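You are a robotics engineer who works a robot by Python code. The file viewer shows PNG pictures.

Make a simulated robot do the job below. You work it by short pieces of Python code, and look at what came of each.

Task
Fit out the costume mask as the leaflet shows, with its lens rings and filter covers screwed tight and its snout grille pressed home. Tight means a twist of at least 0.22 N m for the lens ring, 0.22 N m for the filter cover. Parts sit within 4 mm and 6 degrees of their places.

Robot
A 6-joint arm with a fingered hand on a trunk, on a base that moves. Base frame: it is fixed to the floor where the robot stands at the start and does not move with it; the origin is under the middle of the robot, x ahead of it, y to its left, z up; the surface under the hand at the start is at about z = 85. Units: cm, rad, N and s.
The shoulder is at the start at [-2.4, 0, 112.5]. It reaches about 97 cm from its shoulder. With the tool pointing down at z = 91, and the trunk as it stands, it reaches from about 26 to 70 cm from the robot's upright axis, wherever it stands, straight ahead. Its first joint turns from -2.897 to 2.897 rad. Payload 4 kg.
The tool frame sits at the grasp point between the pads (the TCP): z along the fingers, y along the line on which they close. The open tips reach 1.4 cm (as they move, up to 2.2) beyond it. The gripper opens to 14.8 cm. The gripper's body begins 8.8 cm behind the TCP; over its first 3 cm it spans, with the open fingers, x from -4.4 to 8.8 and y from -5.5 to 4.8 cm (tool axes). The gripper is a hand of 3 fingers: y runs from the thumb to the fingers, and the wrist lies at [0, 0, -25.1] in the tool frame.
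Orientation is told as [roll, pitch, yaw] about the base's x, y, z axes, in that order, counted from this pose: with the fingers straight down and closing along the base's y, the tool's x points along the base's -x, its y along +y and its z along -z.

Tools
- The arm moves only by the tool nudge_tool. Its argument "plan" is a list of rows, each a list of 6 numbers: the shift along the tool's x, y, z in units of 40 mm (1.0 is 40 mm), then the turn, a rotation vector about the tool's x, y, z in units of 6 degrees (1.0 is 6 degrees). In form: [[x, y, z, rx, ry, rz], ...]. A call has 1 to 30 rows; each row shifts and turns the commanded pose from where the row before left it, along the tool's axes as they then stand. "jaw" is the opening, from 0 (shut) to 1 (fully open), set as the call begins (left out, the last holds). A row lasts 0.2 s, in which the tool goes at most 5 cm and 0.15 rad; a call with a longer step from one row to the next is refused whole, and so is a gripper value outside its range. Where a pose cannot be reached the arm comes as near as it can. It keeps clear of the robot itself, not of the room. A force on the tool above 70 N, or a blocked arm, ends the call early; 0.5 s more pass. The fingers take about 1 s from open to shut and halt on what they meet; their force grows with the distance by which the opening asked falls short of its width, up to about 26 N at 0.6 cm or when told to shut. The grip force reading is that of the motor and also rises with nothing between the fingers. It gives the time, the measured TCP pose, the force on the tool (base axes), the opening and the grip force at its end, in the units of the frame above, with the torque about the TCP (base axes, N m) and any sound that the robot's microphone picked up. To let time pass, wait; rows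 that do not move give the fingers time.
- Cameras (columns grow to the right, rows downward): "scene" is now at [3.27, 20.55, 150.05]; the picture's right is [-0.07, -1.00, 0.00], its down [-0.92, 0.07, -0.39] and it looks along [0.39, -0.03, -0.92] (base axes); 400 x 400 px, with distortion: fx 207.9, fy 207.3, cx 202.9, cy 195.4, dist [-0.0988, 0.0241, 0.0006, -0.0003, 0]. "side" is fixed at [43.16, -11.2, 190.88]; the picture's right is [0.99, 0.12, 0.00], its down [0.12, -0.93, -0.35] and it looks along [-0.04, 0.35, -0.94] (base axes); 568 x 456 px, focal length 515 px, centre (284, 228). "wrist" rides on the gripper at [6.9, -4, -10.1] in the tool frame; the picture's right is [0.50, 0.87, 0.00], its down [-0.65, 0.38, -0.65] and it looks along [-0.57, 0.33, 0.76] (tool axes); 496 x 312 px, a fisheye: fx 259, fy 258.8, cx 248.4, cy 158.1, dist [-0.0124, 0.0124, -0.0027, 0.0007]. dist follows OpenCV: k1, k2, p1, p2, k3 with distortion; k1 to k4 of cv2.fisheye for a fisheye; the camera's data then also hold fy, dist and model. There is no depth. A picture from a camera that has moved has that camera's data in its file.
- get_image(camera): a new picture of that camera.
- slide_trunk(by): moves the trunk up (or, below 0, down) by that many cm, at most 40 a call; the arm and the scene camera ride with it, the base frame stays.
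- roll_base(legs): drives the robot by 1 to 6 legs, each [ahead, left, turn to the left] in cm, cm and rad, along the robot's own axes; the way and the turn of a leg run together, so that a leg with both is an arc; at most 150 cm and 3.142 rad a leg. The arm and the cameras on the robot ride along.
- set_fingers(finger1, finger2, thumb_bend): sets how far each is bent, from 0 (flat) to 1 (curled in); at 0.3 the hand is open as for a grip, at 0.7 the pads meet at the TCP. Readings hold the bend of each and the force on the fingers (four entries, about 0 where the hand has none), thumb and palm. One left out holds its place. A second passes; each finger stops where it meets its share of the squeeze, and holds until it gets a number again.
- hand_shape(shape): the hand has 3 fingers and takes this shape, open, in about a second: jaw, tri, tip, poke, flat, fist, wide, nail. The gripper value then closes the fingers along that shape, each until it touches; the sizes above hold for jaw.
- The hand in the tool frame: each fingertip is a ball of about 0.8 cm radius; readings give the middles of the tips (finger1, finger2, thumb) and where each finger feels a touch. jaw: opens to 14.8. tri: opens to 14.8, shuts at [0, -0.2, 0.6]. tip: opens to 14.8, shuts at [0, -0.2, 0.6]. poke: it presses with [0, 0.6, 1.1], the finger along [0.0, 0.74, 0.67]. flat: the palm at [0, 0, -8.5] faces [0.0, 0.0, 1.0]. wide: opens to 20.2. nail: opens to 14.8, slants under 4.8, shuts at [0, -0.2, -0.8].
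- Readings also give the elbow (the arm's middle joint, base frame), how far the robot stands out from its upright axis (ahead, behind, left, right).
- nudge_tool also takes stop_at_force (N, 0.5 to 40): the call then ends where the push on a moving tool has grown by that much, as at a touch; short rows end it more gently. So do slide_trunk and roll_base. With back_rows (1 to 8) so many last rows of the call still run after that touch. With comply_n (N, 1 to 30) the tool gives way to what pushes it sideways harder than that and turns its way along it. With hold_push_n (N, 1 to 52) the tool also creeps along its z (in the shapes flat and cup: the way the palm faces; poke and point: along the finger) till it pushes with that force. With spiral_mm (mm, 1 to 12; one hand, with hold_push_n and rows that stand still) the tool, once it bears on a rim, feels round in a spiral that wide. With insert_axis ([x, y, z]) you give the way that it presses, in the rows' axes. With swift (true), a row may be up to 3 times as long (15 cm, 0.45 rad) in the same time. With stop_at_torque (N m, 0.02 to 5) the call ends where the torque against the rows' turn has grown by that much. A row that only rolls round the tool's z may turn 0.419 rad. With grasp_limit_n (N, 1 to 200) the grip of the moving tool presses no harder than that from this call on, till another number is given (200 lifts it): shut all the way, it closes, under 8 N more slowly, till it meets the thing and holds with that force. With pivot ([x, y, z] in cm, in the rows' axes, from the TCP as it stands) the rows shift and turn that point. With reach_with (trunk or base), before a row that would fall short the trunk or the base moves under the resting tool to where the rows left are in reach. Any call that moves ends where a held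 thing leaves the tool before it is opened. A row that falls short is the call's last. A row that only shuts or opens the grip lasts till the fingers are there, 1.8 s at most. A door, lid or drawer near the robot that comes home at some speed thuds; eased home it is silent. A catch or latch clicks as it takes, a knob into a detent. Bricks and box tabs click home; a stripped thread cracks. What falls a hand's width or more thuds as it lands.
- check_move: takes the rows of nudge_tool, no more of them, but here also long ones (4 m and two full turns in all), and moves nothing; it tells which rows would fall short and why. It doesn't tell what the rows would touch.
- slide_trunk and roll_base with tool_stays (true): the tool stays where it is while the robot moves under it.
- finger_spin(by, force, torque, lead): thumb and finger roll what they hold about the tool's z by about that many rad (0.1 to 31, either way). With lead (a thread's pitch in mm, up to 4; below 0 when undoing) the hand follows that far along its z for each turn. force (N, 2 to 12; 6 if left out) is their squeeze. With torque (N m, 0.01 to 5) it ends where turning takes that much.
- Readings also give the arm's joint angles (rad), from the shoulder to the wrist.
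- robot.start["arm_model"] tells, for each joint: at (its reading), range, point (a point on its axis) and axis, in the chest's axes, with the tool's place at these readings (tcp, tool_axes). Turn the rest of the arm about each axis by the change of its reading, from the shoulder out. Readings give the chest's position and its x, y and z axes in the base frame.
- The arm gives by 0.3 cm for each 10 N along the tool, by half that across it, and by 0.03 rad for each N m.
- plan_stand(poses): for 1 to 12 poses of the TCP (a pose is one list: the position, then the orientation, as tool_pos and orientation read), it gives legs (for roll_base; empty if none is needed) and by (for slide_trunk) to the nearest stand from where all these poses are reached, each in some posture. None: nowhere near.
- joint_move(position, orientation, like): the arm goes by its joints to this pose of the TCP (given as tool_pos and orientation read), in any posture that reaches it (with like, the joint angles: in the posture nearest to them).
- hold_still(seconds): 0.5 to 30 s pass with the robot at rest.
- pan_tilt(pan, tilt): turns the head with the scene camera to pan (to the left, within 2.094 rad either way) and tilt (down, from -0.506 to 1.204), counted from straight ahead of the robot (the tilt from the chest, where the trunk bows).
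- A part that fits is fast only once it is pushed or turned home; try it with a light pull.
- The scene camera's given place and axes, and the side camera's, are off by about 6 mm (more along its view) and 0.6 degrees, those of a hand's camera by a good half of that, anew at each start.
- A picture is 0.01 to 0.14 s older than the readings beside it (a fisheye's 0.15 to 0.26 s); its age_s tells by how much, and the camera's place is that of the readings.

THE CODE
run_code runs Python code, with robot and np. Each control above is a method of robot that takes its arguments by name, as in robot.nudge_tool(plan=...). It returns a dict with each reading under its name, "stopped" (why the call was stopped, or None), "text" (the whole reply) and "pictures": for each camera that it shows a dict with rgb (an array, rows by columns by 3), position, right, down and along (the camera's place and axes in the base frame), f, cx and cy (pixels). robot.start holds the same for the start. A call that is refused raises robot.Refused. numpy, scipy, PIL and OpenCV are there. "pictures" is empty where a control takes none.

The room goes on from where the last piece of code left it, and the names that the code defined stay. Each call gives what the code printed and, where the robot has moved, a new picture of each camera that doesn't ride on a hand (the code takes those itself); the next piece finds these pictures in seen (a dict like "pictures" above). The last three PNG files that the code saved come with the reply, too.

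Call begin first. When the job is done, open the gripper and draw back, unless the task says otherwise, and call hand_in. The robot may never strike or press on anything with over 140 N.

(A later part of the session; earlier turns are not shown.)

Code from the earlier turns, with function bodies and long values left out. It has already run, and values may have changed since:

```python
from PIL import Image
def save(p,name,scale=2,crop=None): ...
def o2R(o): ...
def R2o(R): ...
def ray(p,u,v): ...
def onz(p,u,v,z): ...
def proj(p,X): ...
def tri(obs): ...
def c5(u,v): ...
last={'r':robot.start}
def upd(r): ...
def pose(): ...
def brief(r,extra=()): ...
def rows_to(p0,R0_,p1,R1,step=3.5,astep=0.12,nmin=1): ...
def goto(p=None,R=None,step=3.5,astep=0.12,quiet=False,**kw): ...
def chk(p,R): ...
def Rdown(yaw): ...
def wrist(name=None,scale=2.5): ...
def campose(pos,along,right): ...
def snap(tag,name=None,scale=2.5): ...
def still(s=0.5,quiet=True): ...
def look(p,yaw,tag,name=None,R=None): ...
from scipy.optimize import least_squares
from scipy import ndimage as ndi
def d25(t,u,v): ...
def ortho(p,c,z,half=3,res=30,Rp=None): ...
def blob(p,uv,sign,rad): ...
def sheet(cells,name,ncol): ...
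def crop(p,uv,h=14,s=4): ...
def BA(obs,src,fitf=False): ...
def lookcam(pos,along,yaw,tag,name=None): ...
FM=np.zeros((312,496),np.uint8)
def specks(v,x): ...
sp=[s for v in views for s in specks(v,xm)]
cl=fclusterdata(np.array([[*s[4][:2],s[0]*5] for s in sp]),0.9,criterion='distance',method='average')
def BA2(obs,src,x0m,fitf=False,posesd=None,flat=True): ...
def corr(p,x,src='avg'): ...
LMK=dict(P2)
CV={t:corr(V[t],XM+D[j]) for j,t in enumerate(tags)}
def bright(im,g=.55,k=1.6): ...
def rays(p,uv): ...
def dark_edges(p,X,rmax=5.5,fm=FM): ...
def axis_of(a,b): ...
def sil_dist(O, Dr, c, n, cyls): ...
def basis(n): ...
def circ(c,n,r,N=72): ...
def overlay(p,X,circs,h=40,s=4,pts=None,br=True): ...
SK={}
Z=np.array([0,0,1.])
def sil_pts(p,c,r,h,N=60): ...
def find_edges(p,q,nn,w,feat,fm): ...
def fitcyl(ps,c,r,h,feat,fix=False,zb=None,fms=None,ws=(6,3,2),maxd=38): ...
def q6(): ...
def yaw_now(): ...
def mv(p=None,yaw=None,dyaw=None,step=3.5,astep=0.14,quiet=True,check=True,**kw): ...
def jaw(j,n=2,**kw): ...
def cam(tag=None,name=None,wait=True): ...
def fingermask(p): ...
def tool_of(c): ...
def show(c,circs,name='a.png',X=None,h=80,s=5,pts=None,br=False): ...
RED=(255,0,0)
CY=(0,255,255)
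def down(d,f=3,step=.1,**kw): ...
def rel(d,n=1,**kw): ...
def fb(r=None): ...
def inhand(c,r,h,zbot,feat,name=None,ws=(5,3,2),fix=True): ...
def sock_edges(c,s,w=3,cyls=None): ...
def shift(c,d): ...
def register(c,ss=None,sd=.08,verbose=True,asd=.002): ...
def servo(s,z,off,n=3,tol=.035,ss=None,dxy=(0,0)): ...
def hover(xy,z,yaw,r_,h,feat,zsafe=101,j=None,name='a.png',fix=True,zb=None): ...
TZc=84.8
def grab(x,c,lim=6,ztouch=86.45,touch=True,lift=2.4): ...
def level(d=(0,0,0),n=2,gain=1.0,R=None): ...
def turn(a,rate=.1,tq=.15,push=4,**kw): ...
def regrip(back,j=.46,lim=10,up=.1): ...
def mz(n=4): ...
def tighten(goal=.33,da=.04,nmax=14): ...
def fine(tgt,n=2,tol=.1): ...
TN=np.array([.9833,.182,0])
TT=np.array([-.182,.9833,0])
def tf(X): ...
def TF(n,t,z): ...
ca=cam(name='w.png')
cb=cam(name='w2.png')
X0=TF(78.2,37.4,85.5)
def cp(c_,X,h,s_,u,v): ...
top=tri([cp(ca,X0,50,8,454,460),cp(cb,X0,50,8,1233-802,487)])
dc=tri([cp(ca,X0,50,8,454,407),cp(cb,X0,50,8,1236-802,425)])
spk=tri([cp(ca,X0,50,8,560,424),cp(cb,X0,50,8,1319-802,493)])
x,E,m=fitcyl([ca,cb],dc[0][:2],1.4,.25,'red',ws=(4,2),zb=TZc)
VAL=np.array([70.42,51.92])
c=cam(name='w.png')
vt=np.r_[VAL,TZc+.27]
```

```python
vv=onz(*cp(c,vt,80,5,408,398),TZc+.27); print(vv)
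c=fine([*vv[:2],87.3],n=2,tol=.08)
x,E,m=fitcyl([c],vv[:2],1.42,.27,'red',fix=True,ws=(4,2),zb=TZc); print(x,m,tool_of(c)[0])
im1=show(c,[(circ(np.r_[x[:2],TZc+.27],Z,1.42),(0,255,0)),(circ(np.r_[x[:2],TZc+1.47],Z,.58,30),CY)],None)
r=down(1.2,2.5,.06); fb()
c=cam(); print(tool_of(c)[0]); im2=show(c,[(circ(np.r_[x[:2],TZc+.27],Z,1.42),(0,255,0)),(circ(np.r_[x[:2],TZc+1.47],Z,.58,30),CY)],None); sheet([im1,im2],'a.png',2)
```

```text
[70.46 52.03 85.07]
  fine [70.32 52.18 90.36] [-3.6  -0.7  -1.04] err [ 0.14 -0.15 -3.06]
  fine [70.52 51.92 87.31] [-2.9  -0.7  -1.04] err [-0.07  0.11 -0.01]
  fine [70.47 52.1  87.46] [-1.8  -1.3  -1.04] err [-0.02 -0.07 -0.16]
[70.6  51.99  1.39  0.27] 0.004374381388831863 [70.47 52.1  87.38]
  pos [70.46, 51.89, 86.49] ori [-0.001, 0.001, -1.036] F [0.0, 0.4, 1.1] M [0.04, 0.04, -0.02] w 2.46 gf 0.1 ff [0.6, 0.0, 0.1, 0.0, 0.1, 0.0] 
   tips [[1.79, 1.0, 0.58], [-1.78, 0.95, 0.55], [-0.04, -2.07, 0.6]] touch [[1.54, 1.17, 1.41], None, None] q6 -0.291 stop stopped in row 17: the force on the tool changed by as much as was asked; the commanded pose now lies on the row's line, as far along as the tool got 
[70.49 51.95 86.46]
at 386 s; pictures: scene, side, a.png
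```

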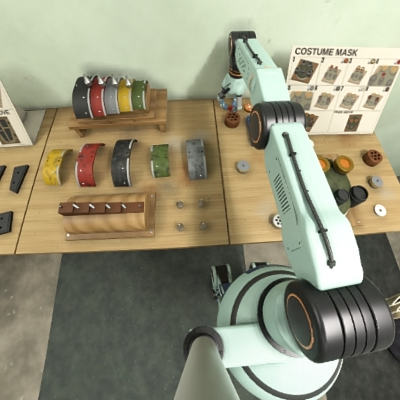

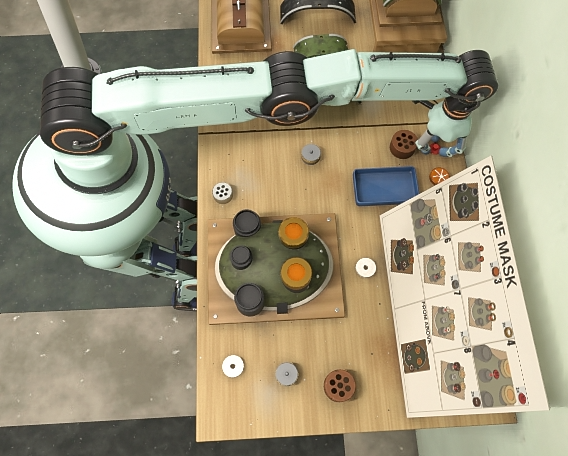

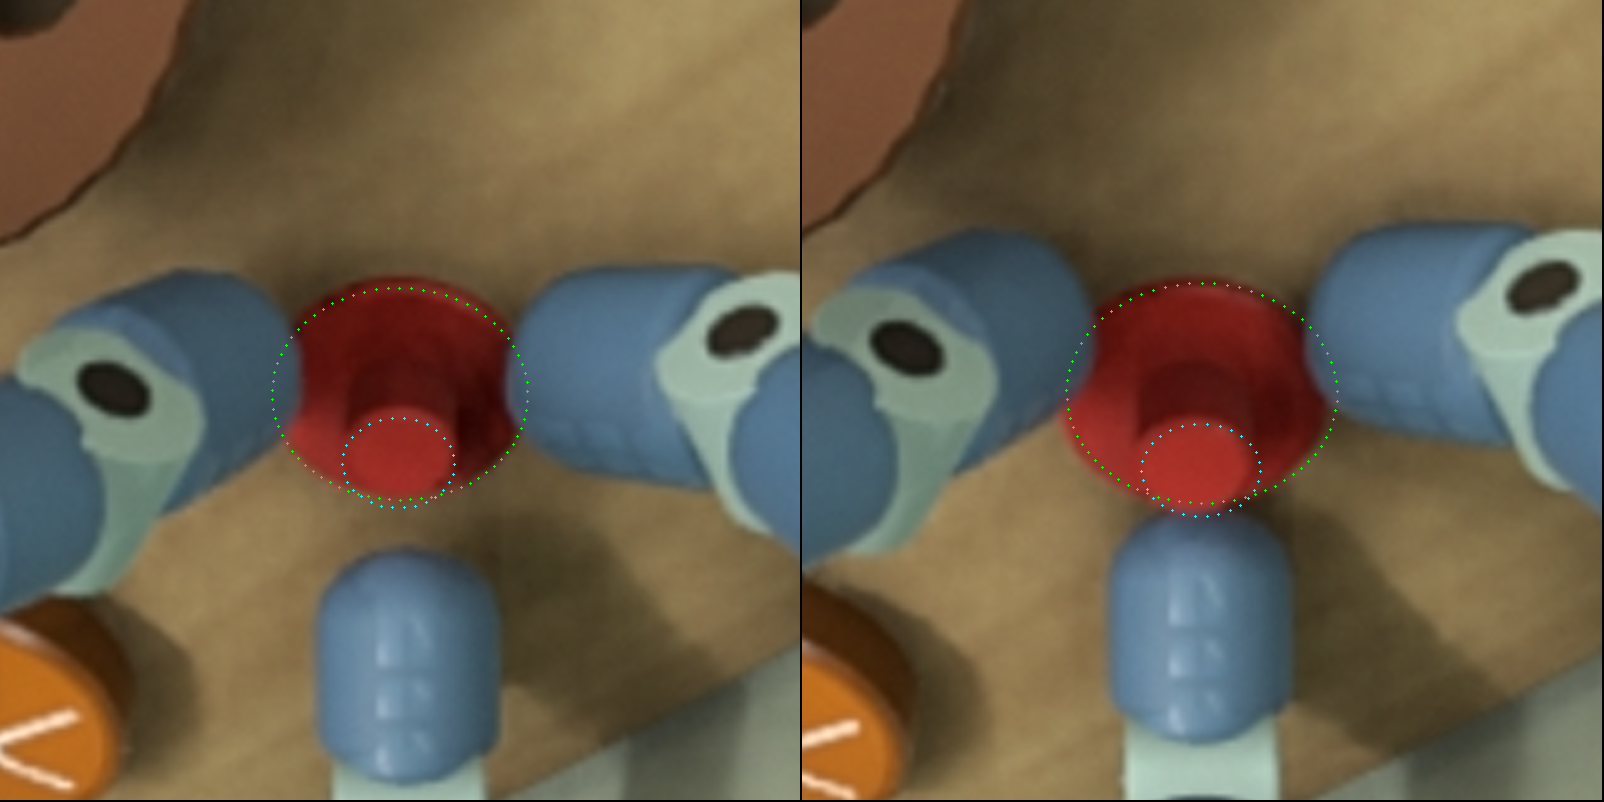

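```python
rel([.06,.05,.27],2); still(); fb()
jaw(.11,3,grasp_limit_n=5); fb()
jaw(0,4,grasp_limit_n=5); fb(); z0=last['r']['tool_pos'][2]
c=cam(); im1=crop(c,(245,135),70,5)
rel([0,0,1.0],4); fb()
c=cam(); im2=crop(c,(245,135),70,5); sheet([im1,im2],'b.png',2)
```

```text
pos [70.39, 51.92, 86.62] ori [-0.001, -0.001, -1.036] F [-0.45, 0.15, 0.06] M [-0.02, 0.01, 0.02] w 2.49 gf 0.2 ff [0.0, 0.0, 0.0, 0.1, 0.0, 0.0] 
   tips [[1.65, 1.1, 0.6], [-1.78, 0.95, 0.55], [-0.04, -2.07, 0.6]] touch None q6 -0.291 stop None 
  pos [70.38, 51.92, 86.64] ori [-0.001, -0.001, -1.036] F [0.24, -0.05, -0.05] M [0.02, 0.04, -0.02] w 1.56 gf 0.0 ff [0.0, 0.1, 0.1, 0.1, 0.1, 0.0] 
   tips [[1.48, 0.91, 0.61], [-1.53, 0.88, 0.56], [0.01, -1.61, 0.67]] touch None q6 -0.291 stop None 
  pos [70.39, 51.93, 86.66] ori [-0.001, -0.001, -1.036] F [0.02, -0.06, 1.0] M [-0.01, -0.01, -0.01] w 1.15 gf 5.4 ff [5.1, 5.1, 0.0, 0.0, 4.9, 0.1] 
   tips [[1.25, 0.75, 0.69], [-1.32, 0.67, 0.75], [-0.05, -1.29, 0.59]] touch [[1.17, 0.71, 1.52], [-1.25, 0.77, 1.53], [0.06, -1.0, 1.0]] q6 -0.291 stop None 
  pos [70.49, 52.1, 87.6] ori [-0.001, -0.001, -1.036] F [0.2, 0.3, -0.5] M [-0.01, 0.0, 0.03] w 1.09 gf 0.1 ff [0.0, 0.0, 0.1, 0.0, 0.0, 0.1] 
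   tips [[0.66, 0.39, 0.39], [-0.68, 0.44, 0.23], [0.0, -0.92, 0.4]] touch None q6 -0.29 stop None
at 393 s; pictures: scene, side, b.png
```

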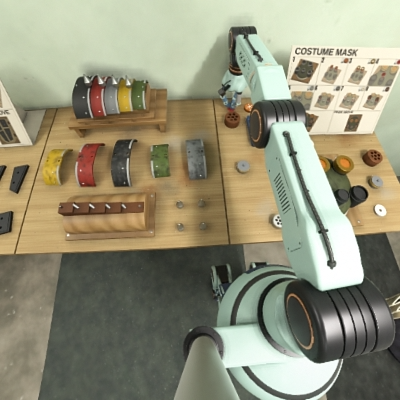

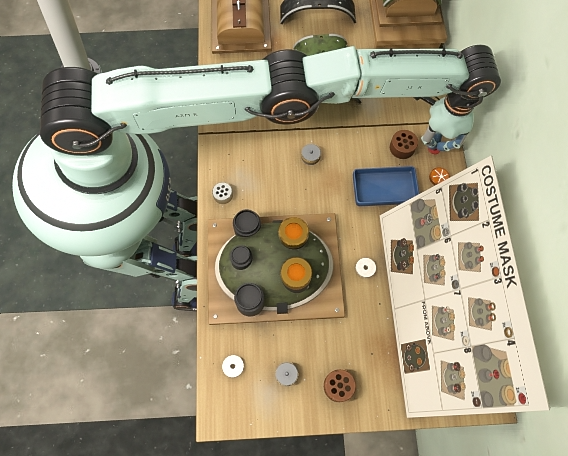

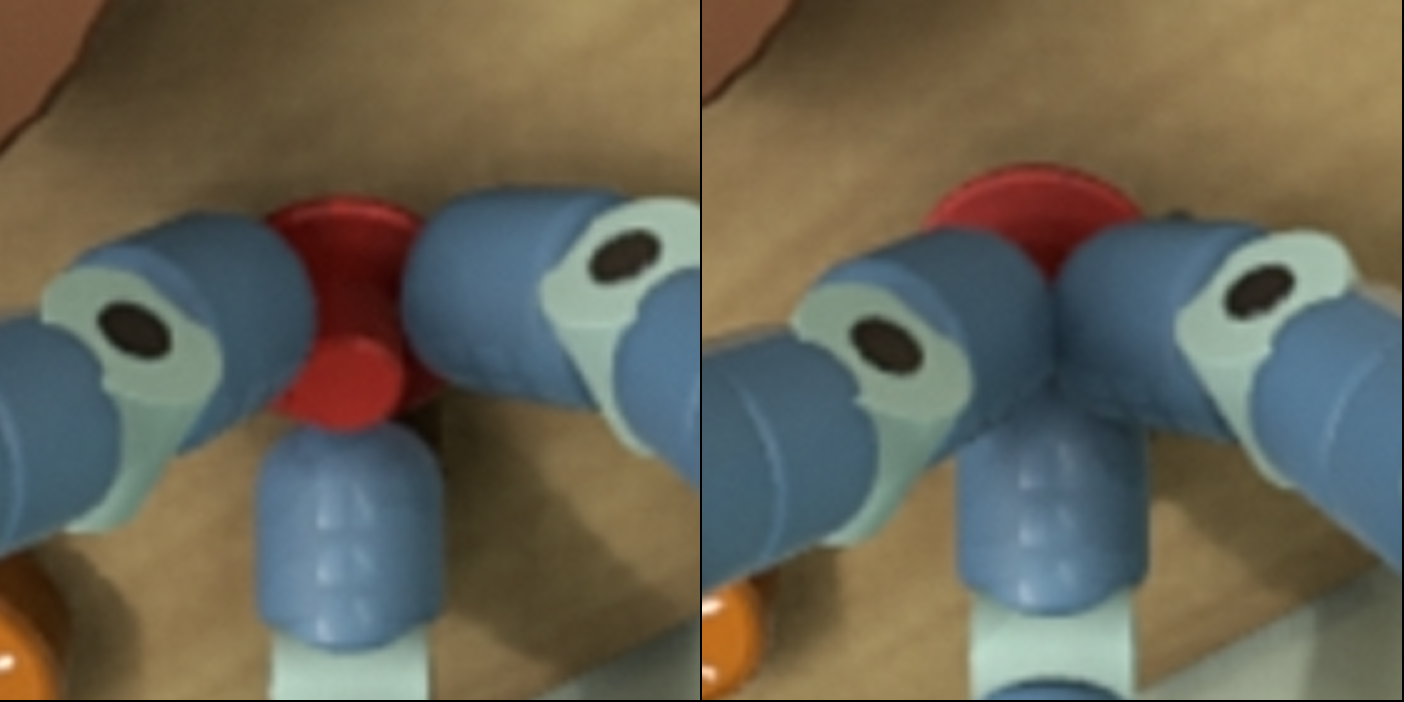

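```python
jaw(.17,3); c=cam(); x,E,m=fitcyl([c],vv[:2],1.42,.27,'red',fix=True,ws=(6,3,2),zb=TZc); print(x,m,tool_of(c)[0])
im1=show(c,[(circ(np.r_[x[:2],TZc+.27],Z,1.42),(0,255,0)),(circ(np.r_[x[:2],TZc+1.35],Z,.58,30),CY)],None)
c=fine([x[0]-.06,x[1]+.03,86.88],n=3,tol=.08); fb()
im2=show(c,[(circ(np.r_[x[:2],TZc+.27],Z,1.42),(0,255,0)),(circ(np.r_[x[:2],TZc+1.35],Z,.58,30),CY)],None); sheet([im1,im2],'a.png',2)
```

```text
[70.41 52.    1.39  0.27] 0.012872363725177412 [70.41 52.11 87.7 ]
  fine [70.41 52.11 87.76] [-2.1  -1.3  -1.04] err [-0.06 -0.08 -0.88]
  fine [70.38 51.94 86.95] [-2.5  -1.3  -1.04] err [-0.02  0.09 -0.07]
  fine [70.4  51.98 86.78] [-2.4  -1.   -1.04] err [-0.05  0.05  0.1 ]
  fine [70.34 52.02 86.89] [-2.4  -1.   -1.04] err [ 0.02  0.   -0.01]
  pos [70.29, 52.08, 86.85] ori [-0.001, -0.001, -1.036] F [-0.03, 0.22, -0.12] M [0.01, 0.02, 0.02] w 2.52 gf 0.1 ff [0.1, 0.0, 0.0, 0.0, 0.0, 0.0] 
   tips [[1.77, 1.0, 0.6], [-1.75, 0.99, 0.59], [-0.01, -2.14, 0.6]] touch None q6 -0.29 stop None
at 399 s; pictures: scene, side, a.png
```

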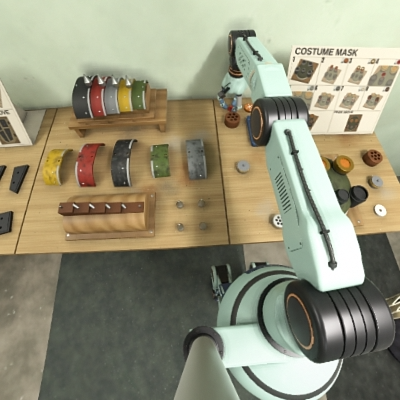

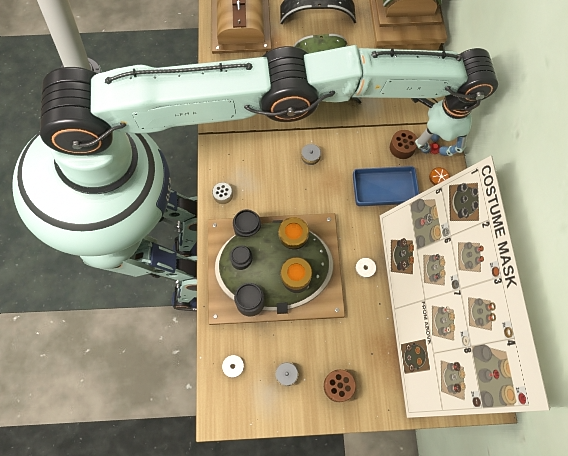

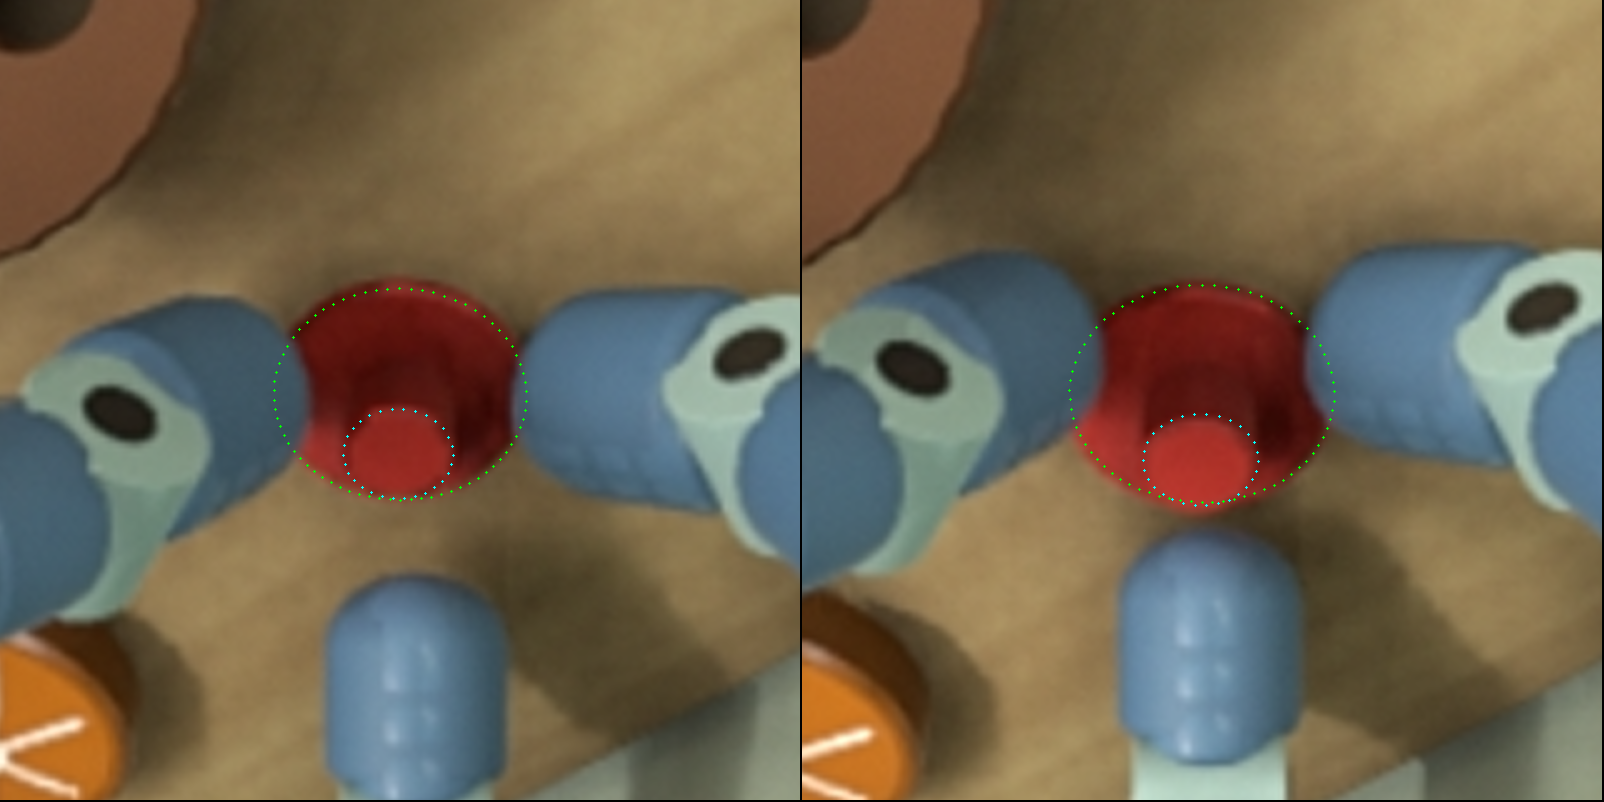

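```python
jaw(.11,3,grasp_limit_n=5); fb()
jaw(0,4,grasp_limit_n=5); fb(); z0=last['r']['tool_pos'][2]
c=cam(); fb(); Image.fromarray(crop(c,(245,135),70,5)).save('b.png')
```

```text
pos [70.29, 52.08, 86.85] ori [-0.001, -0.001, -1.036] F [-0.17, 0.13, 0.15] M [0.01, -0.02, 0.02] w 1.54 gf 0.0 ff [0.0, 0.1, 0.0, 0.0, 0.1, 0.0] 
   tips [[1.43, 0.82, 0.64], [-1.42, 0.78, 0.59], [0.05, -1.66, 0.61]] touch None q6 -0.29 stop None 
  pos [70.29, 52.07, 86.88] ori [-0.001, -0.001, -1.036] F [0.25, -0.05, 0.26] M [-0.04, -0.01, -0.04] w 0.73 gf 4.3 ff [2.6, 5.1, 0.0, 0.0, 4.4, 0.1] 
   tips [[0.98, 0.63, 0.49], [-0.98, 0.7, 0.6], [-0.01, -1.19, 0.55]] touch [[0.51, 0.28, 0.68], [-0.61, 0.38, 0.68], [-0.15, -0.66, 0.67]] q6 -0.29 stop None 
  pos [70.29, 52.07, 86.88] ori [-0.001, -0.001, -1.036] F [0.32, 0.06, 0.33] M [0.0, -0.01, -0.01] w 0.75 gf 4.2 ff [3.0, 5.5, 0.0, 0.0, 5.1, 0.1] 
   tips [[0.98, 0.63, 0.49], [-0.98, 0.7, 0.6], [-0.01, -1.19, 0.55]] touch [[0.47, 0.25, 0.62], [-0.67, 0.36, 0.69], [-0.07, -0.7, 0.7]] q6 -0.29 stop None
at 402 s; pictures: scene, side, b.png
```

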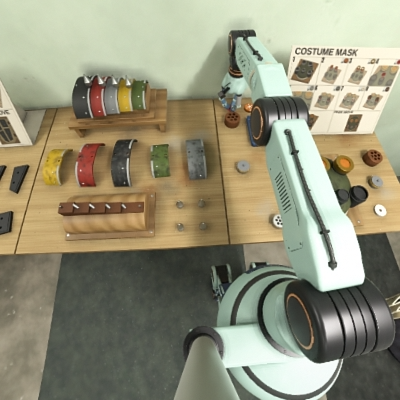

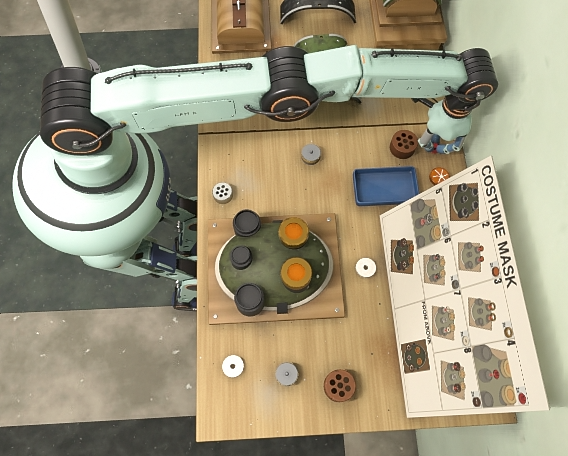

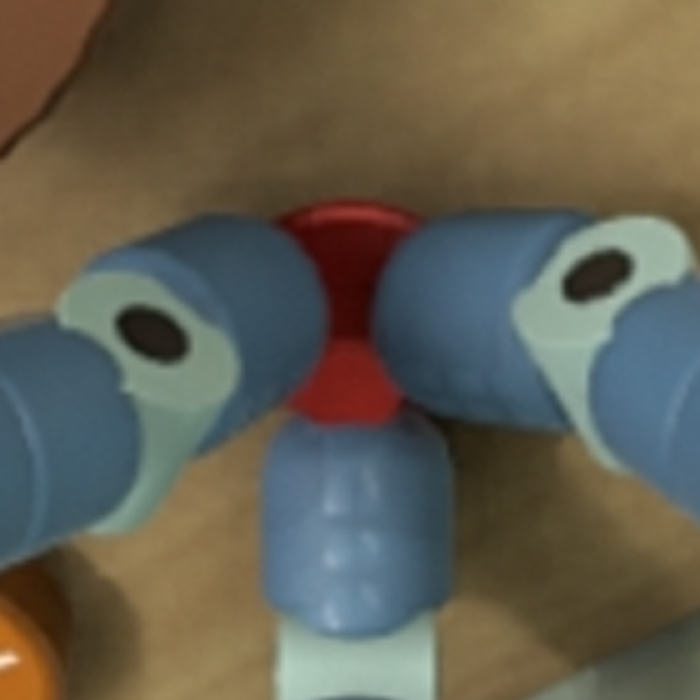

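```python
jaw(.075,3); fb()
r=down(.4,2.0,.03); fb()
jaw(0,4,grasp_limit_n=5); fb(); z0=last['r']['tool_pos'][2]
c=cam(); fb(); Image.fromarray(crop(c,(245,135),70,5)).save('c.png')
```

```text
pos [70.29, 52.07, 86.88] ori [-0.001, -0.001, -1.036] F [0.07, -0.16, -0.01] M [0.0, -0.01, -0.01] w 1.06 gf 0.0 ff [0.0, 0.0, 0.0, 0.0, 0.0, 0.1] 
   tips [[1.16, 0.68, 0.61], [-1.26, 0.8, 0.61], [-0.02, -1.4, 0.59]] touch None q6 -0.29 stop None 
  pos [70.28, 52.11, 86.83] ori [-0.002, -0.001, -1.036] F [-0.8, 0.1, 0.8] M [0.02, 0.02, 0.01] w 0.95 gf 0.0 ff [0.2, 0.8, 0.1, 0.1, 0.5, 0.1] 
   tips [[1.14, 0.69, 0.62], [-1.26, 0.8, 0.61], [-0.02, -1.4, 0.59]] touch [None, [-0.98, 0.37, 1.27], [-0.06, -0.66, 0.59]] q6 -0.29 stop stopped in row 6: the force on the tool changed by as much as was asked; the commanded pose now lies on the row's line, as far along as the tool got 
  pos [70.29, 52.11, 86.81] ori [-0.002, -0.001, -1.036] F [0.21, -0.12, 0.85] M [0.0, 0.02, 0.0] w 0.97 gf 4.7 ff [3.9, 4.8, 0.0, 0.0, 4.5, 0.0] 
   tips [[0.86, 0.6, 0.49], [-1.04, 0.58, 0.58], [0.06, -1.31, 0.6]] touch [[0.45, 0.26, 0.46], [-0.53, 0.32, 0.68], [-0.09, -0.73, 0.6]] q6 -0.29 stop None 
  pos [70.29, 52.11, 86.81] ori [-0.001, -0.001, -1.036] F [-0.15, 0.08, -0.04] M [0.01, -0.02, 0.0] w 0.96 gf 4.8 ff [4.1, 4.7, 0.0, 0.0, 4.3, 0.0] 
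   tips [[0.86, 0.6, 0.49], [-1.04, 0.58, 0.58], [0.06, -1.31, 0.6]] touch [[0.38, 0.32, 0.59], [-0.59, 0.3, 0.62], [-0.03, -0.73, 0.56]] q6 -0.29 stop None
at 406 s; pictures: scene, side, c.png
```

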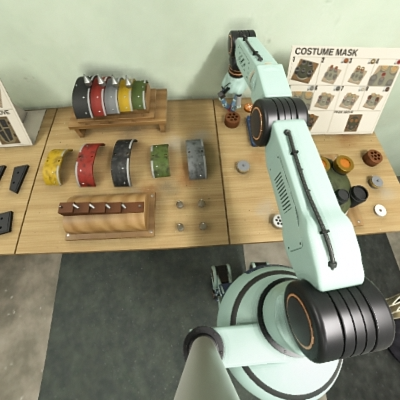

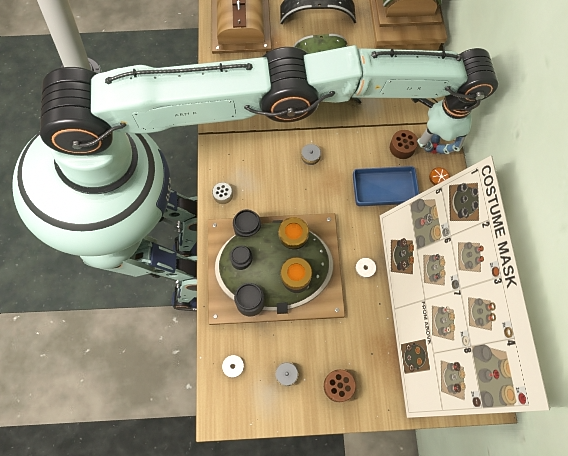

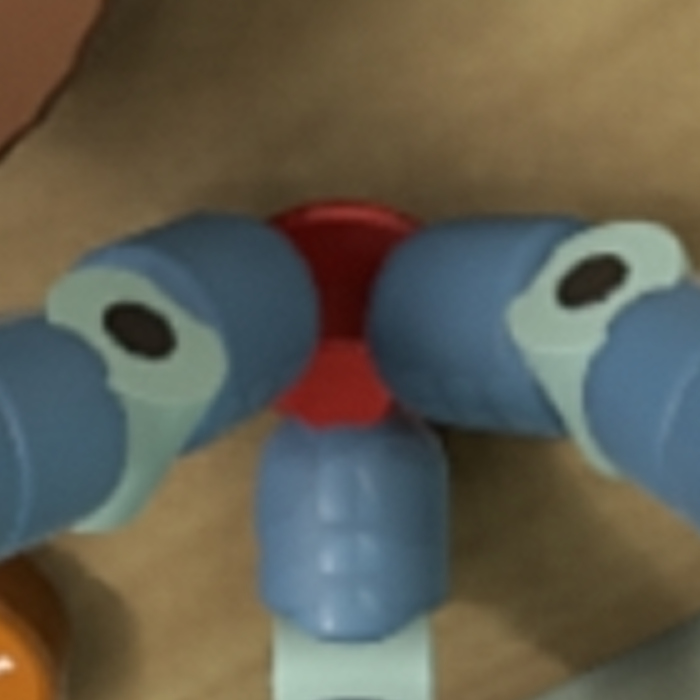

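```python
rel([0,0,.6],4); fb()
c=cam(); im1=crop(c,(245,135),70,5); still(3); fb(); c=cam(); im2=crop(c,(245,135),70,5); sheet([im1,im2],'a.png',2)
```

```text
pos [70.32, 52.12, 87.39] ori [-0.001, -0.001, -1.036] F [-0.7, 0.9, 0.2] M [0.0, 0.0, -0.04] w 0.96 gf 5.2 ff [4.0, 4.7, 0.2, 0.0, 4.4, 0.0] 
   tips [[0.86, 0.6, 0.49], [-1.04, 0.58, 0.58], [0.06, -1.31, 0.6]] touch [[0.44, 0.31, 0.61], [-0.61, 0.28, 0.59], [-0.15, -0.73, 0.61]] q6 -0.288 stop None 
  pos [70.32, 52.12, 87.38] ori [-0.001, -0.001, -1.036] F [0.07, -0.11, 0.06] M [0.02, 0.02, -0.01] w 0.95 gf 5.4 ff [4.0, 4.8, 0.0, 0.0, 4.7, 0.0] 
   tips [[0.88, 0.49, 0.49], [-1.04, 0.58, 0.58], [0.06, -1.31, 0.6]] touch [[0.35, 0.34, 0.52], [-0.65, 0.28, 0.68], [-0.14, -0.69, 0.6]] q6 -0.288 stop None
at 412 s; pictures: scene, side, a.png
```

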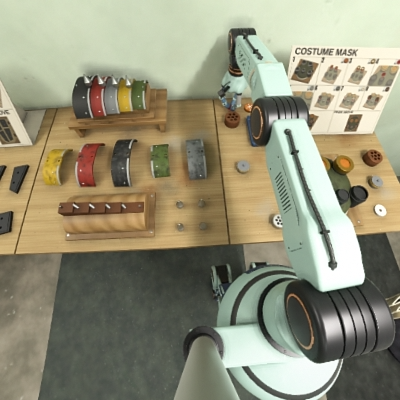

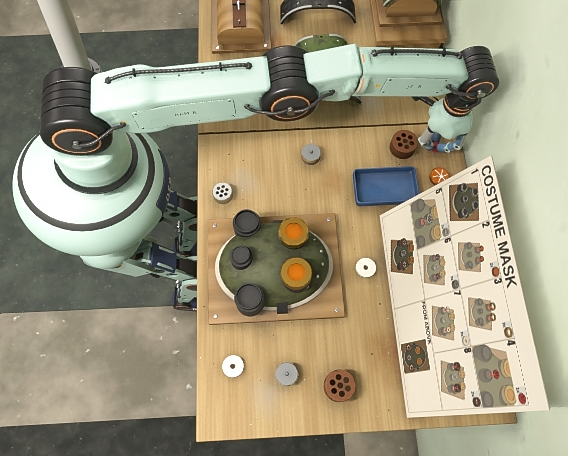

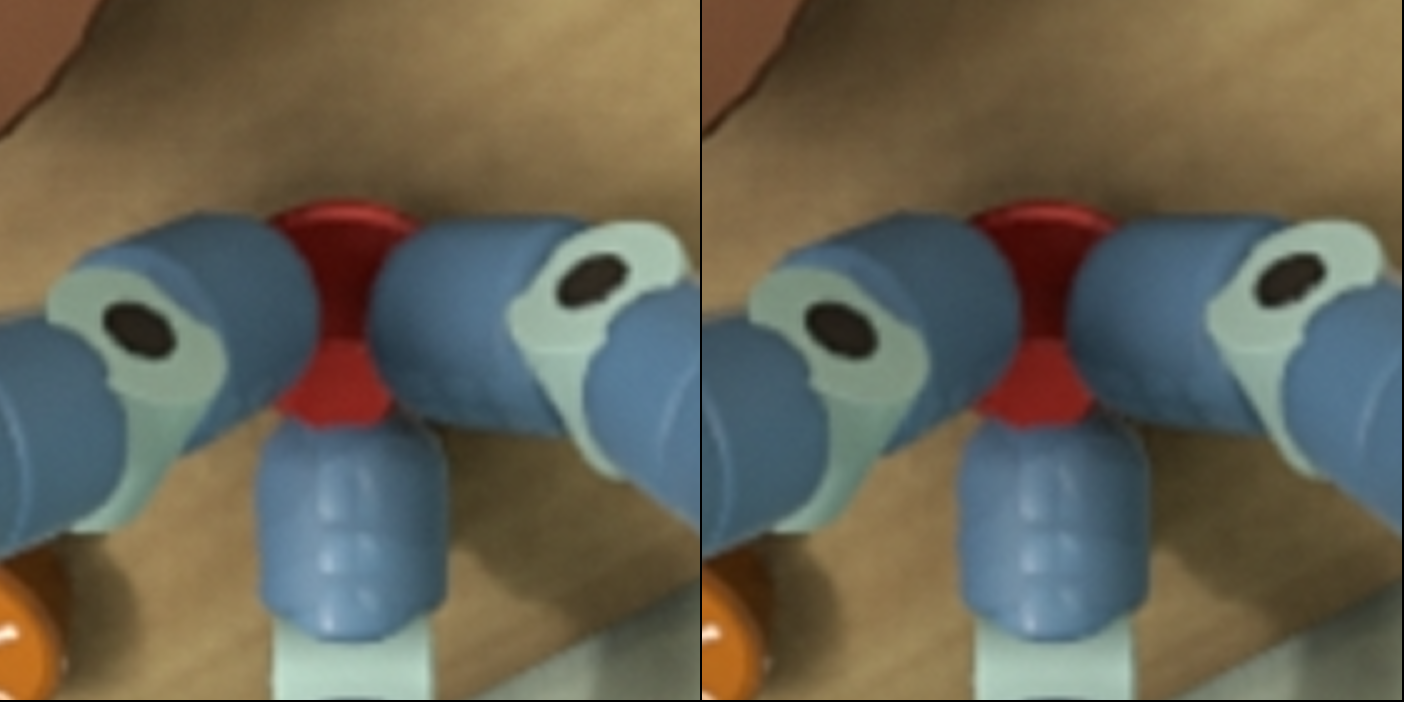

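```python
def toolpt(c,u,v,zt):
    P,R=tool_of(c); o=R.T@(c['position']-P); d=R.T@ray(c,u,v); return o+d*(zt-o[2])/d[2]
print(toolpt(c,175+337.5/5,65+385.5/5,.6),toolpt(c,175+347/5,65+200/5,1.85)-1.4*np.array([.866,-.5,0]))
rel([0,0,4],5); mv(TF(72,38,95),step=2); mv(TF(55,32,101),step=2.5); s=SK['snout']
mv([*s[:2],102],-1.9,step=2.5); fb()
c=cam(name='w.png'); q=register(c,['filL','filR','snout'],sd=.3,asd=.004); q=register(q,['filL','filR','snout'],sd=.3,asd=.004); print(tool_of(q)[0])
show(q,[(circ(SK[k][:3],Z,SK[k][3]),RED) for k in('snout','filL','filR')]+[(circ(SK[k][:3]-Z*SK[k][5],Z,SK[k][4]),CY) for k in('snout','filL','filR')],'a.png',h=130,s=4,br=True);
```

```text
[-0.   -0.04  0.6 ] [0.06 0.04 1.85]
  pos [31.05, 17.46, 101.88] ori [-0.001, 0.009, -1.904] F [0.1, 0.2, 0.0] M [0.02, -0.01, 0.02] w 0.96 gf 5.3 ff [3.7, 4.5, 0.0, 0.1, 4.7, 0.0] 
   tips [[0.88, 0.67, 0.48], [-1.04, 0.58, 0.58], [-0.01, -1.21, 0.47]] touch [[0.35, 0.31, 0.5], [-0.51, 0.33, 0.59], [0.01, -0.75, 0.64]] q6 -0.321 stop None 
  reg [-0.03 -0.26 -0.21  1.38  1.42 -1.47] {'filR': 10, 'snout': 25} med 0.029
  reg [ 0.02 -0.05 -0.03  1.05  0.6  -0.13] {'filR': 11, 'snout': 25} med 0.021
[ 31.09  17.18 101.63]
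at 420 s; pictures: scene, side, w.png, a.png
```

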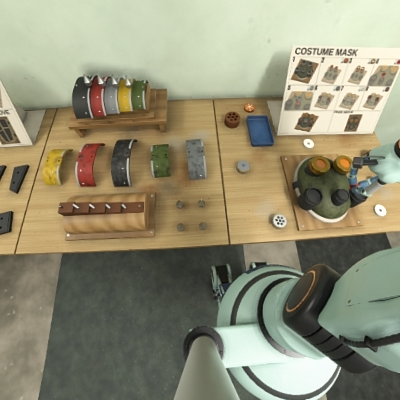

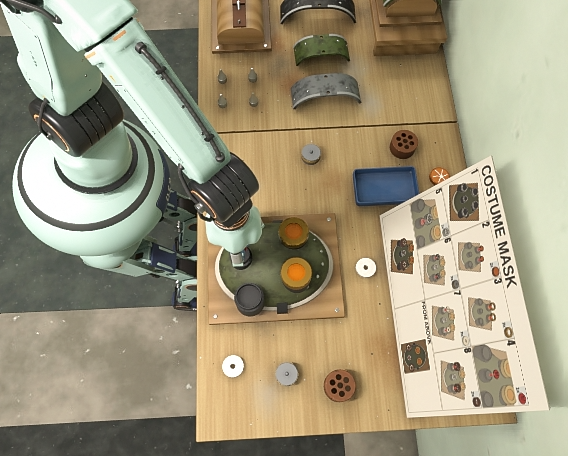

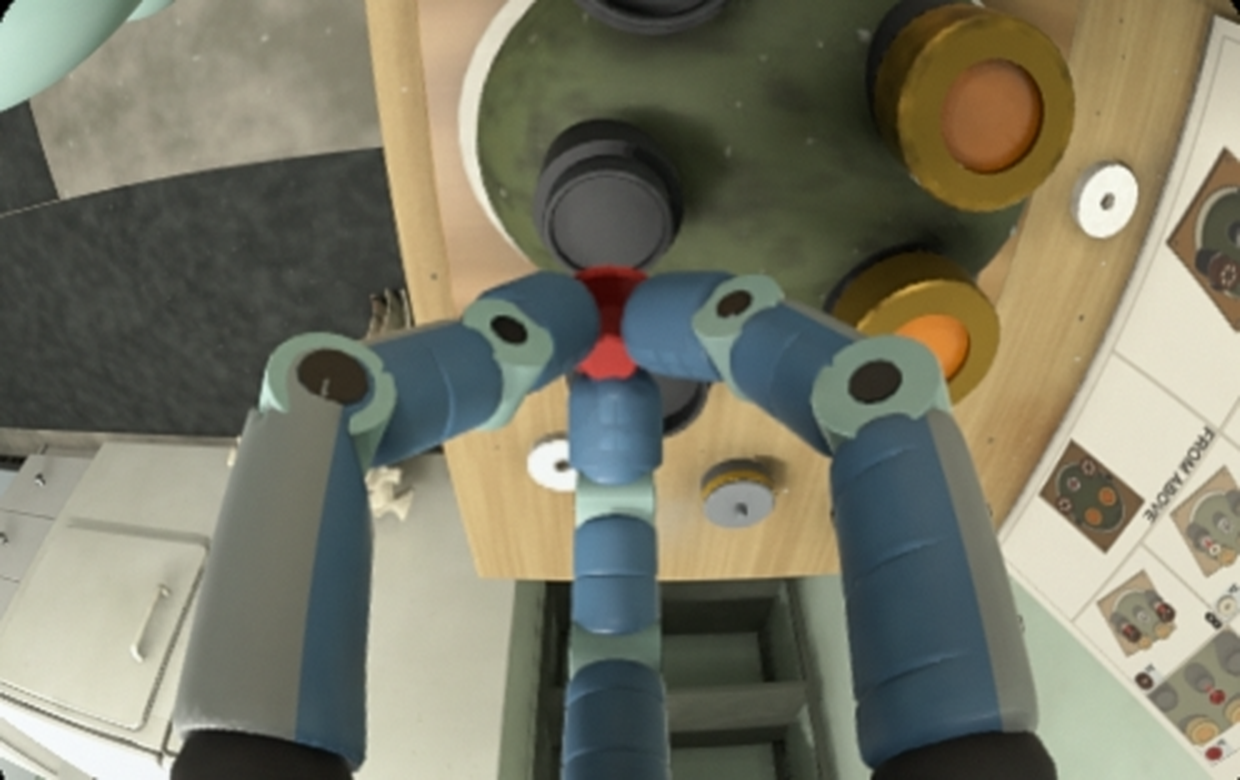

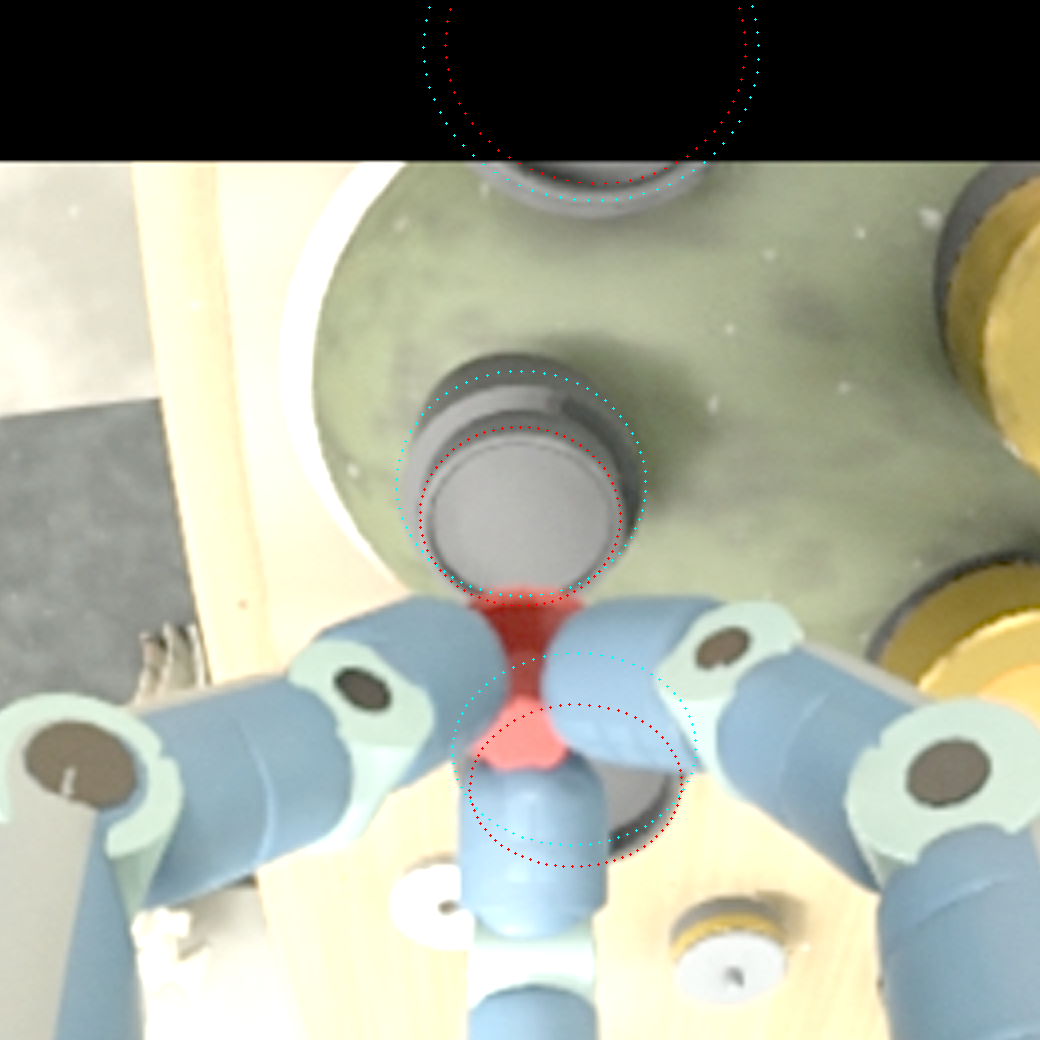

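```python
def blobs(c,thr=5):
    y=c['rgb'].astype(float).mean(2); f=ndi.gaussian_filter(y,.9)-ndi.gaussian_filter(y,2.4); out=[]
    for sg in(1,-1):
        h=sg*f; mx=(h==ndi.maximum_filter(h,7))&(h>thr)&(c.get('fm',FM)==0); mx[:4]=0;mx[-4:]=0;mx[:,:4]=0;mx[:,-4:]=0
        for j,i in zip(*np.nonzero(mx)):
            dxx=h[j,i-1]-2*h[j,i]+h[j,i+1];dyy=h[j-1,i]-2*h[j,i]+h[j+1,i];dxy=(h[j+1,i+1]+h[j-1,i-1]-h[j+1,i-1]-h[j-1,i+1])/4
            if dxx*dyy-dxy**2<.17*(dxx+dyy)**2: continue
            out.append((sg,i+(h[j,i-1]-h[j,i+1])/2/dxx,j+(h[j-1,i]-h[j+1,i])/2/dyy))
    return np.array(out)
# specks on the green dome, from the calibrated views
def domeblobs(c):
    b=blobs(c,3.0); g=np.stack([ndi.median_filter(c['rgb'][...,i],9) for i in range(3)],-1).astype(float)
    gr=ndi.binary_erosion((g[...,1]>g[...,0]*1.03)&(g[...,1]>g[...,2]*1.25),iterations=3)
    return np.array([x[1:] for x in b if x[0]>0 and gr[int(x[2]),int(x[1])]]).reshape(-1,2)
DB={t:domeblobs(p) for t,p in CV.items()}; print({t:len(b) for t,b in DB.items()})
cand=[]
tg=[t for t in DB if len(DB[t])]
for a in tg:
  for b in tg:
    if a>=b or np.linalg.norm(CV[a]['position']-CV[b]['position'])<5: continue
    A=rays(CV[a],DB[a]);B=rays(CV[b],DB[b]);w=CV[b]['position']-CV[a]['position']
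    for i in range(len(A)):
      for j in range(len(B)):
        n_=np.cross(A[i],B[j]); 
        if abs(w@n_)/np.linalg.norm(n_)<.05:
            t_=np.cross(w,B[j])@n_/(n_@n_); X=CV[a]['position']+t_*A[i]
            if 86<X[2]<94.5 and np.hypot(X[0]-37,X[1]-18.6)<13: cand.append(X)
cand=np.array(cand); res=[]
for X in cand:
    ob=[]
    for t in tg:
        d=np.linalg.norm(DB[t]-proj(CV[t],X)[0],axis=1)
        if d.min()<.8: ob.append((CV[t],*DB[t][d.argmin()]))
    if len(ob)>=4: res.append((len(ob),tri(ob)[0]))
DL=[]
for n_,X in sorted(res,key=lambda a:-a[0]):
    if all(np.linalg.norm(X-Y)>.6 for Y in DL): DL.append(X); print(n_,X)
```

```text
{'m0': 11, 'm1': 11, 'm2b': 14, 'm3': 11, 'm4': 14, 'm5': 14, 'm6': 15, 'n0': 13, 'n1': 12, 'n2': 15, 'n3': 5, 'n5': 1, 'n6': 2, 'n7': 5}
10 [36.14 23.56 92.34]
9 [34.12 21.13 92.86]
9 [34.54 22.67 92.46]
9 [34.17 19.65 93.01]
8 [36.5  20.63 93.13]
7 [40.05 18.86 93.03]
7 [36.42 15.81 92.99]
6 [39.31 17.31 93.14]
4 [37.5  24.29 92.13]
at 420 s; pictures: none, as the robot has not moved
```

```python
sgn={}
for c_id in set(cl):
    sgn['k%d'%c_id]=[s_[0] for s_,k in zip(sp,cl) if k==c_id][0]
PL=[(sgn[k],X) for k,X in LMK.items() if k[0]=='k' and 84.4<X[2]<86.1]+[(1,X) for X in DL]+[(1,LMK[k]) for k in('sFL','sFR','sNL','sNR')]
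def regpts(c,sd=.15,asd=.003,verbose=True,ss=()):
    b=blobs(c,3.0); X=np.array([p[1] for p in PL]); sg=np.array([p[0] for p in PL])
    vis=((X-c['position'])@c['along']>3)&(np.linalg.norm(X-c['position'],axis=1)<40); X=X[vis];sg=sg[vis]
    def match(q,tol):
        uv=proj(q,X); D=np.linalg.norm(uv[:,None]-b[None,:,1:],axis=2)+1e3*(sg[:,None]!=b[None,:,0]); j=D.argmin(1); d=D.min(1); return d<tol,j,d
    best=None
    for dx in np.arange(-.4,.41,.05):
        for dy in np.arange(-.4,.41,.05):
            ok,j,d=match(shift(c,np.array([dx,dy,0,0,0,0])),2); sc=np.exp(-d**2/2/1.2**2).sum()-(dx*dx+dy*dy)/(.4**2)
            if best is None or sc>best[0]: best=(sc,dx,dy)
    d=np.array([best[1],best[2],0,0,0,0.])
    for tol in(2.5,1.5,1.0):
        ok,j,dd=match(shift(c,d),tol)
        if ok.sum()<2: print('  regpts: too few'); return c
        f=lambda d:np.r_[(proj(shift(c,d),X[ok])-b[j[ok],1:]).ravel()/.3,d[:3]/sd,d[3:]/asd]
        so_=least_squares(f,d,x_scale=[1,1,1,.05,.05,.05]); d=so_.x
    if verbose: print('  regpts',d*[1,1,1,1000,1000,1000],'n',ok.sum(),'dome',(X[ok,2]>90).sum(),'rms %.2f'%(so_.fun[:-6].std()*.3))
    return shift(c,d)
q=regpts(c); print(tool_of(q)[0],tool_of(c)[0])
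show(q,[(circ(SK[k][:3],Z,SK[k][3]),RED) for k in('snout','filL','filR')]+[(circ(SK[k][:3]-Z*SK[k][5],Z,SK[k][4]),CY) for k in('snout','filL','filR')]+[(circ(SK[k][:3]+Z*.92,Z,2.97),CY) for k in('eyeL','eyeR')],'a.png',X=SK['snout'][:3]+[3,0,0],h=130,s=4,br=True);
```

```text
regpts [-0.12  0.04  0.01  0.62 -0.61 -0.16] n 11 dome 7 rms 0.13
[ 31.02  17.51 101.9 ] [ 31.13  17.46 101.89]
at 420 s; pictures: a.png
```

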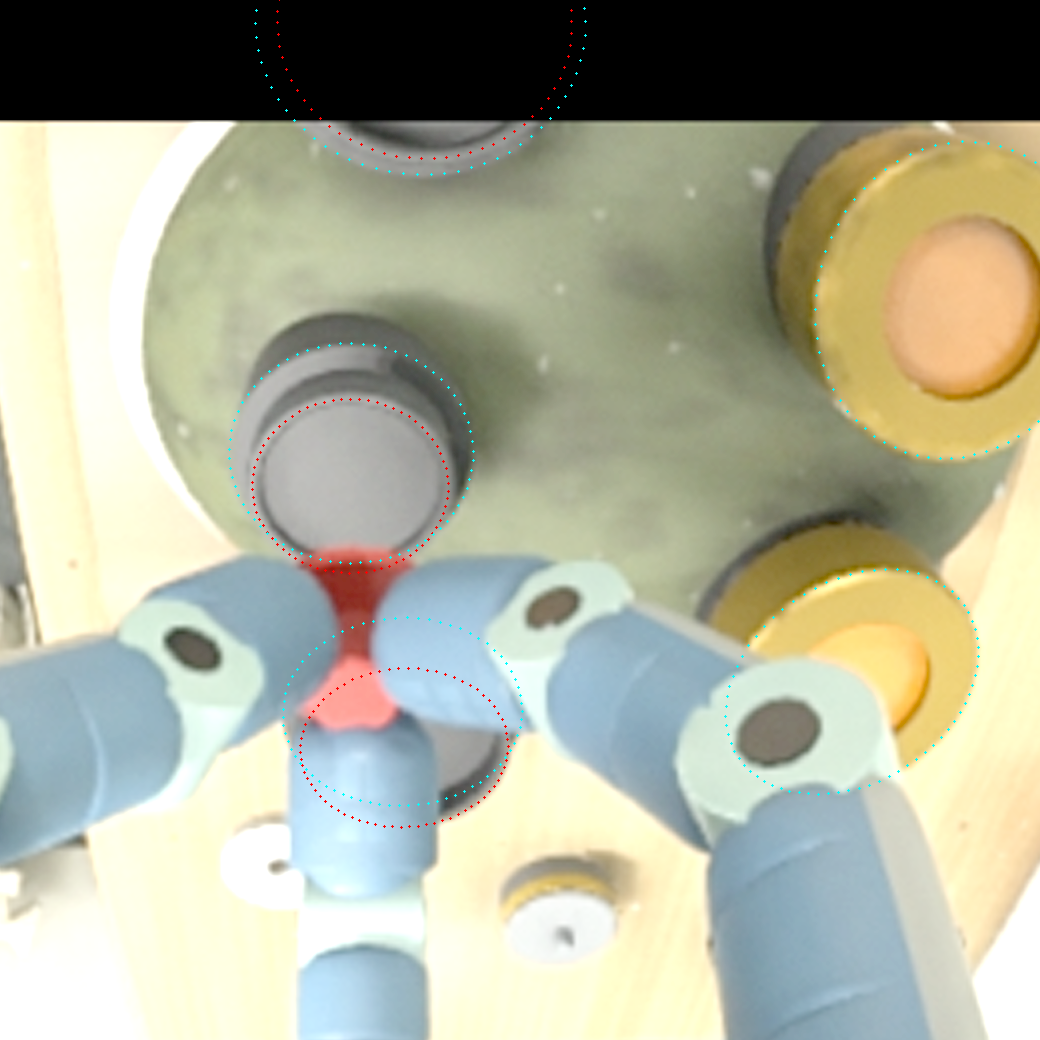

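```python
def servo(s_,z,off,n=4,tol=.04,dxy=(0,0)):
    for i in range(n+1):
        c=regpts(cam()); P,R=tool_of(c); B=P+R@off
        e=np.r_[SK[s_][:2]+dxy-B[:2],z-P[2]]; print('  tool',P,'read',last['r']['tool_pos'],last['r']['orientation'],'err',e)
        if i==n or (np.hypot(*e[:2])<tol and abs(e[2])<.25): break
        if abs(e[2])<.2: e[2]=0
        o=R2o(R)
        if np.hypot(o[0],o[1])>.008 and i==0: level(e,max(2,int(np.linalg.norm(e))+1),.6,R)
        else: rel(e,max(2,int(np.linalg.norm(e)/1)+1))
    return c
OFF=np.array([0.02,-0.01,1.85])
c=servo('snout',97.9,OFF)
def vshow(c,name=None):
    P,R=tool_of(c)
    return show(c,[(circ(s[:3],Z,s[3]),(0,255,0)),(circ(s[:3]-Z*s[5],Z,s[4]),CY),(circ(P+R@OFF,Z,1.4),(255,255,0))],name,br=True,h=60,s=7)
vshow(c,'a.png'); fb()
```

```text
regpts [-0.11  0.05  0.    0.04 -0.47  0.37] n 12 dome 8 rms 0.20
  tool [ 31.03  17.52 101.9 ] read [31.09, 17.5, 101.88] [-0.001, 0.005, -1.902] err [-0.11 -0.03 -4.  ]
  regpts [-0.11 -0.04 -0.    0.61 -0.66 -0.14] n 11 dome 7 rms 0.22
  tool [30.65 17.62 97.71] read [30.75, 17.72, 97.81] [-0.001, 0.005, -1.902] err [ 0.27 -0.13  0.19]
  regpts [-0. -0.  0.  0.  0.  0.] n 11 dome 7 rms 0.27
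  tool [30.94 17.49 97.68] read [30.93, 17.5, 97.68] [-0.001, 0.005, -1.902] err [-0.02  0.    0.22]
  pos [30.93, 17.5, 97.68] ori [-0.001, 0.005, -1.902] F [-0.16, 0.18, 0.16] M [0.02, -0.01, 0.02] w 0.91 gf 5.6 ff [4.2, 4.9, 0.1, 0.0, 3.9, 0.1] 
   tips [[0.89, 0.57, 0.58], [-1.08, 0.59, 0.58], [-0.01, -1.21, 0.47]] touch [[0.36, 0.29, 0.74], [-0.69, 0.39, 0.57], [-0.04, -0.58, 0.51]] q6 -0.335 stop None
at 423 s; pictures: scene, side, a.png
```

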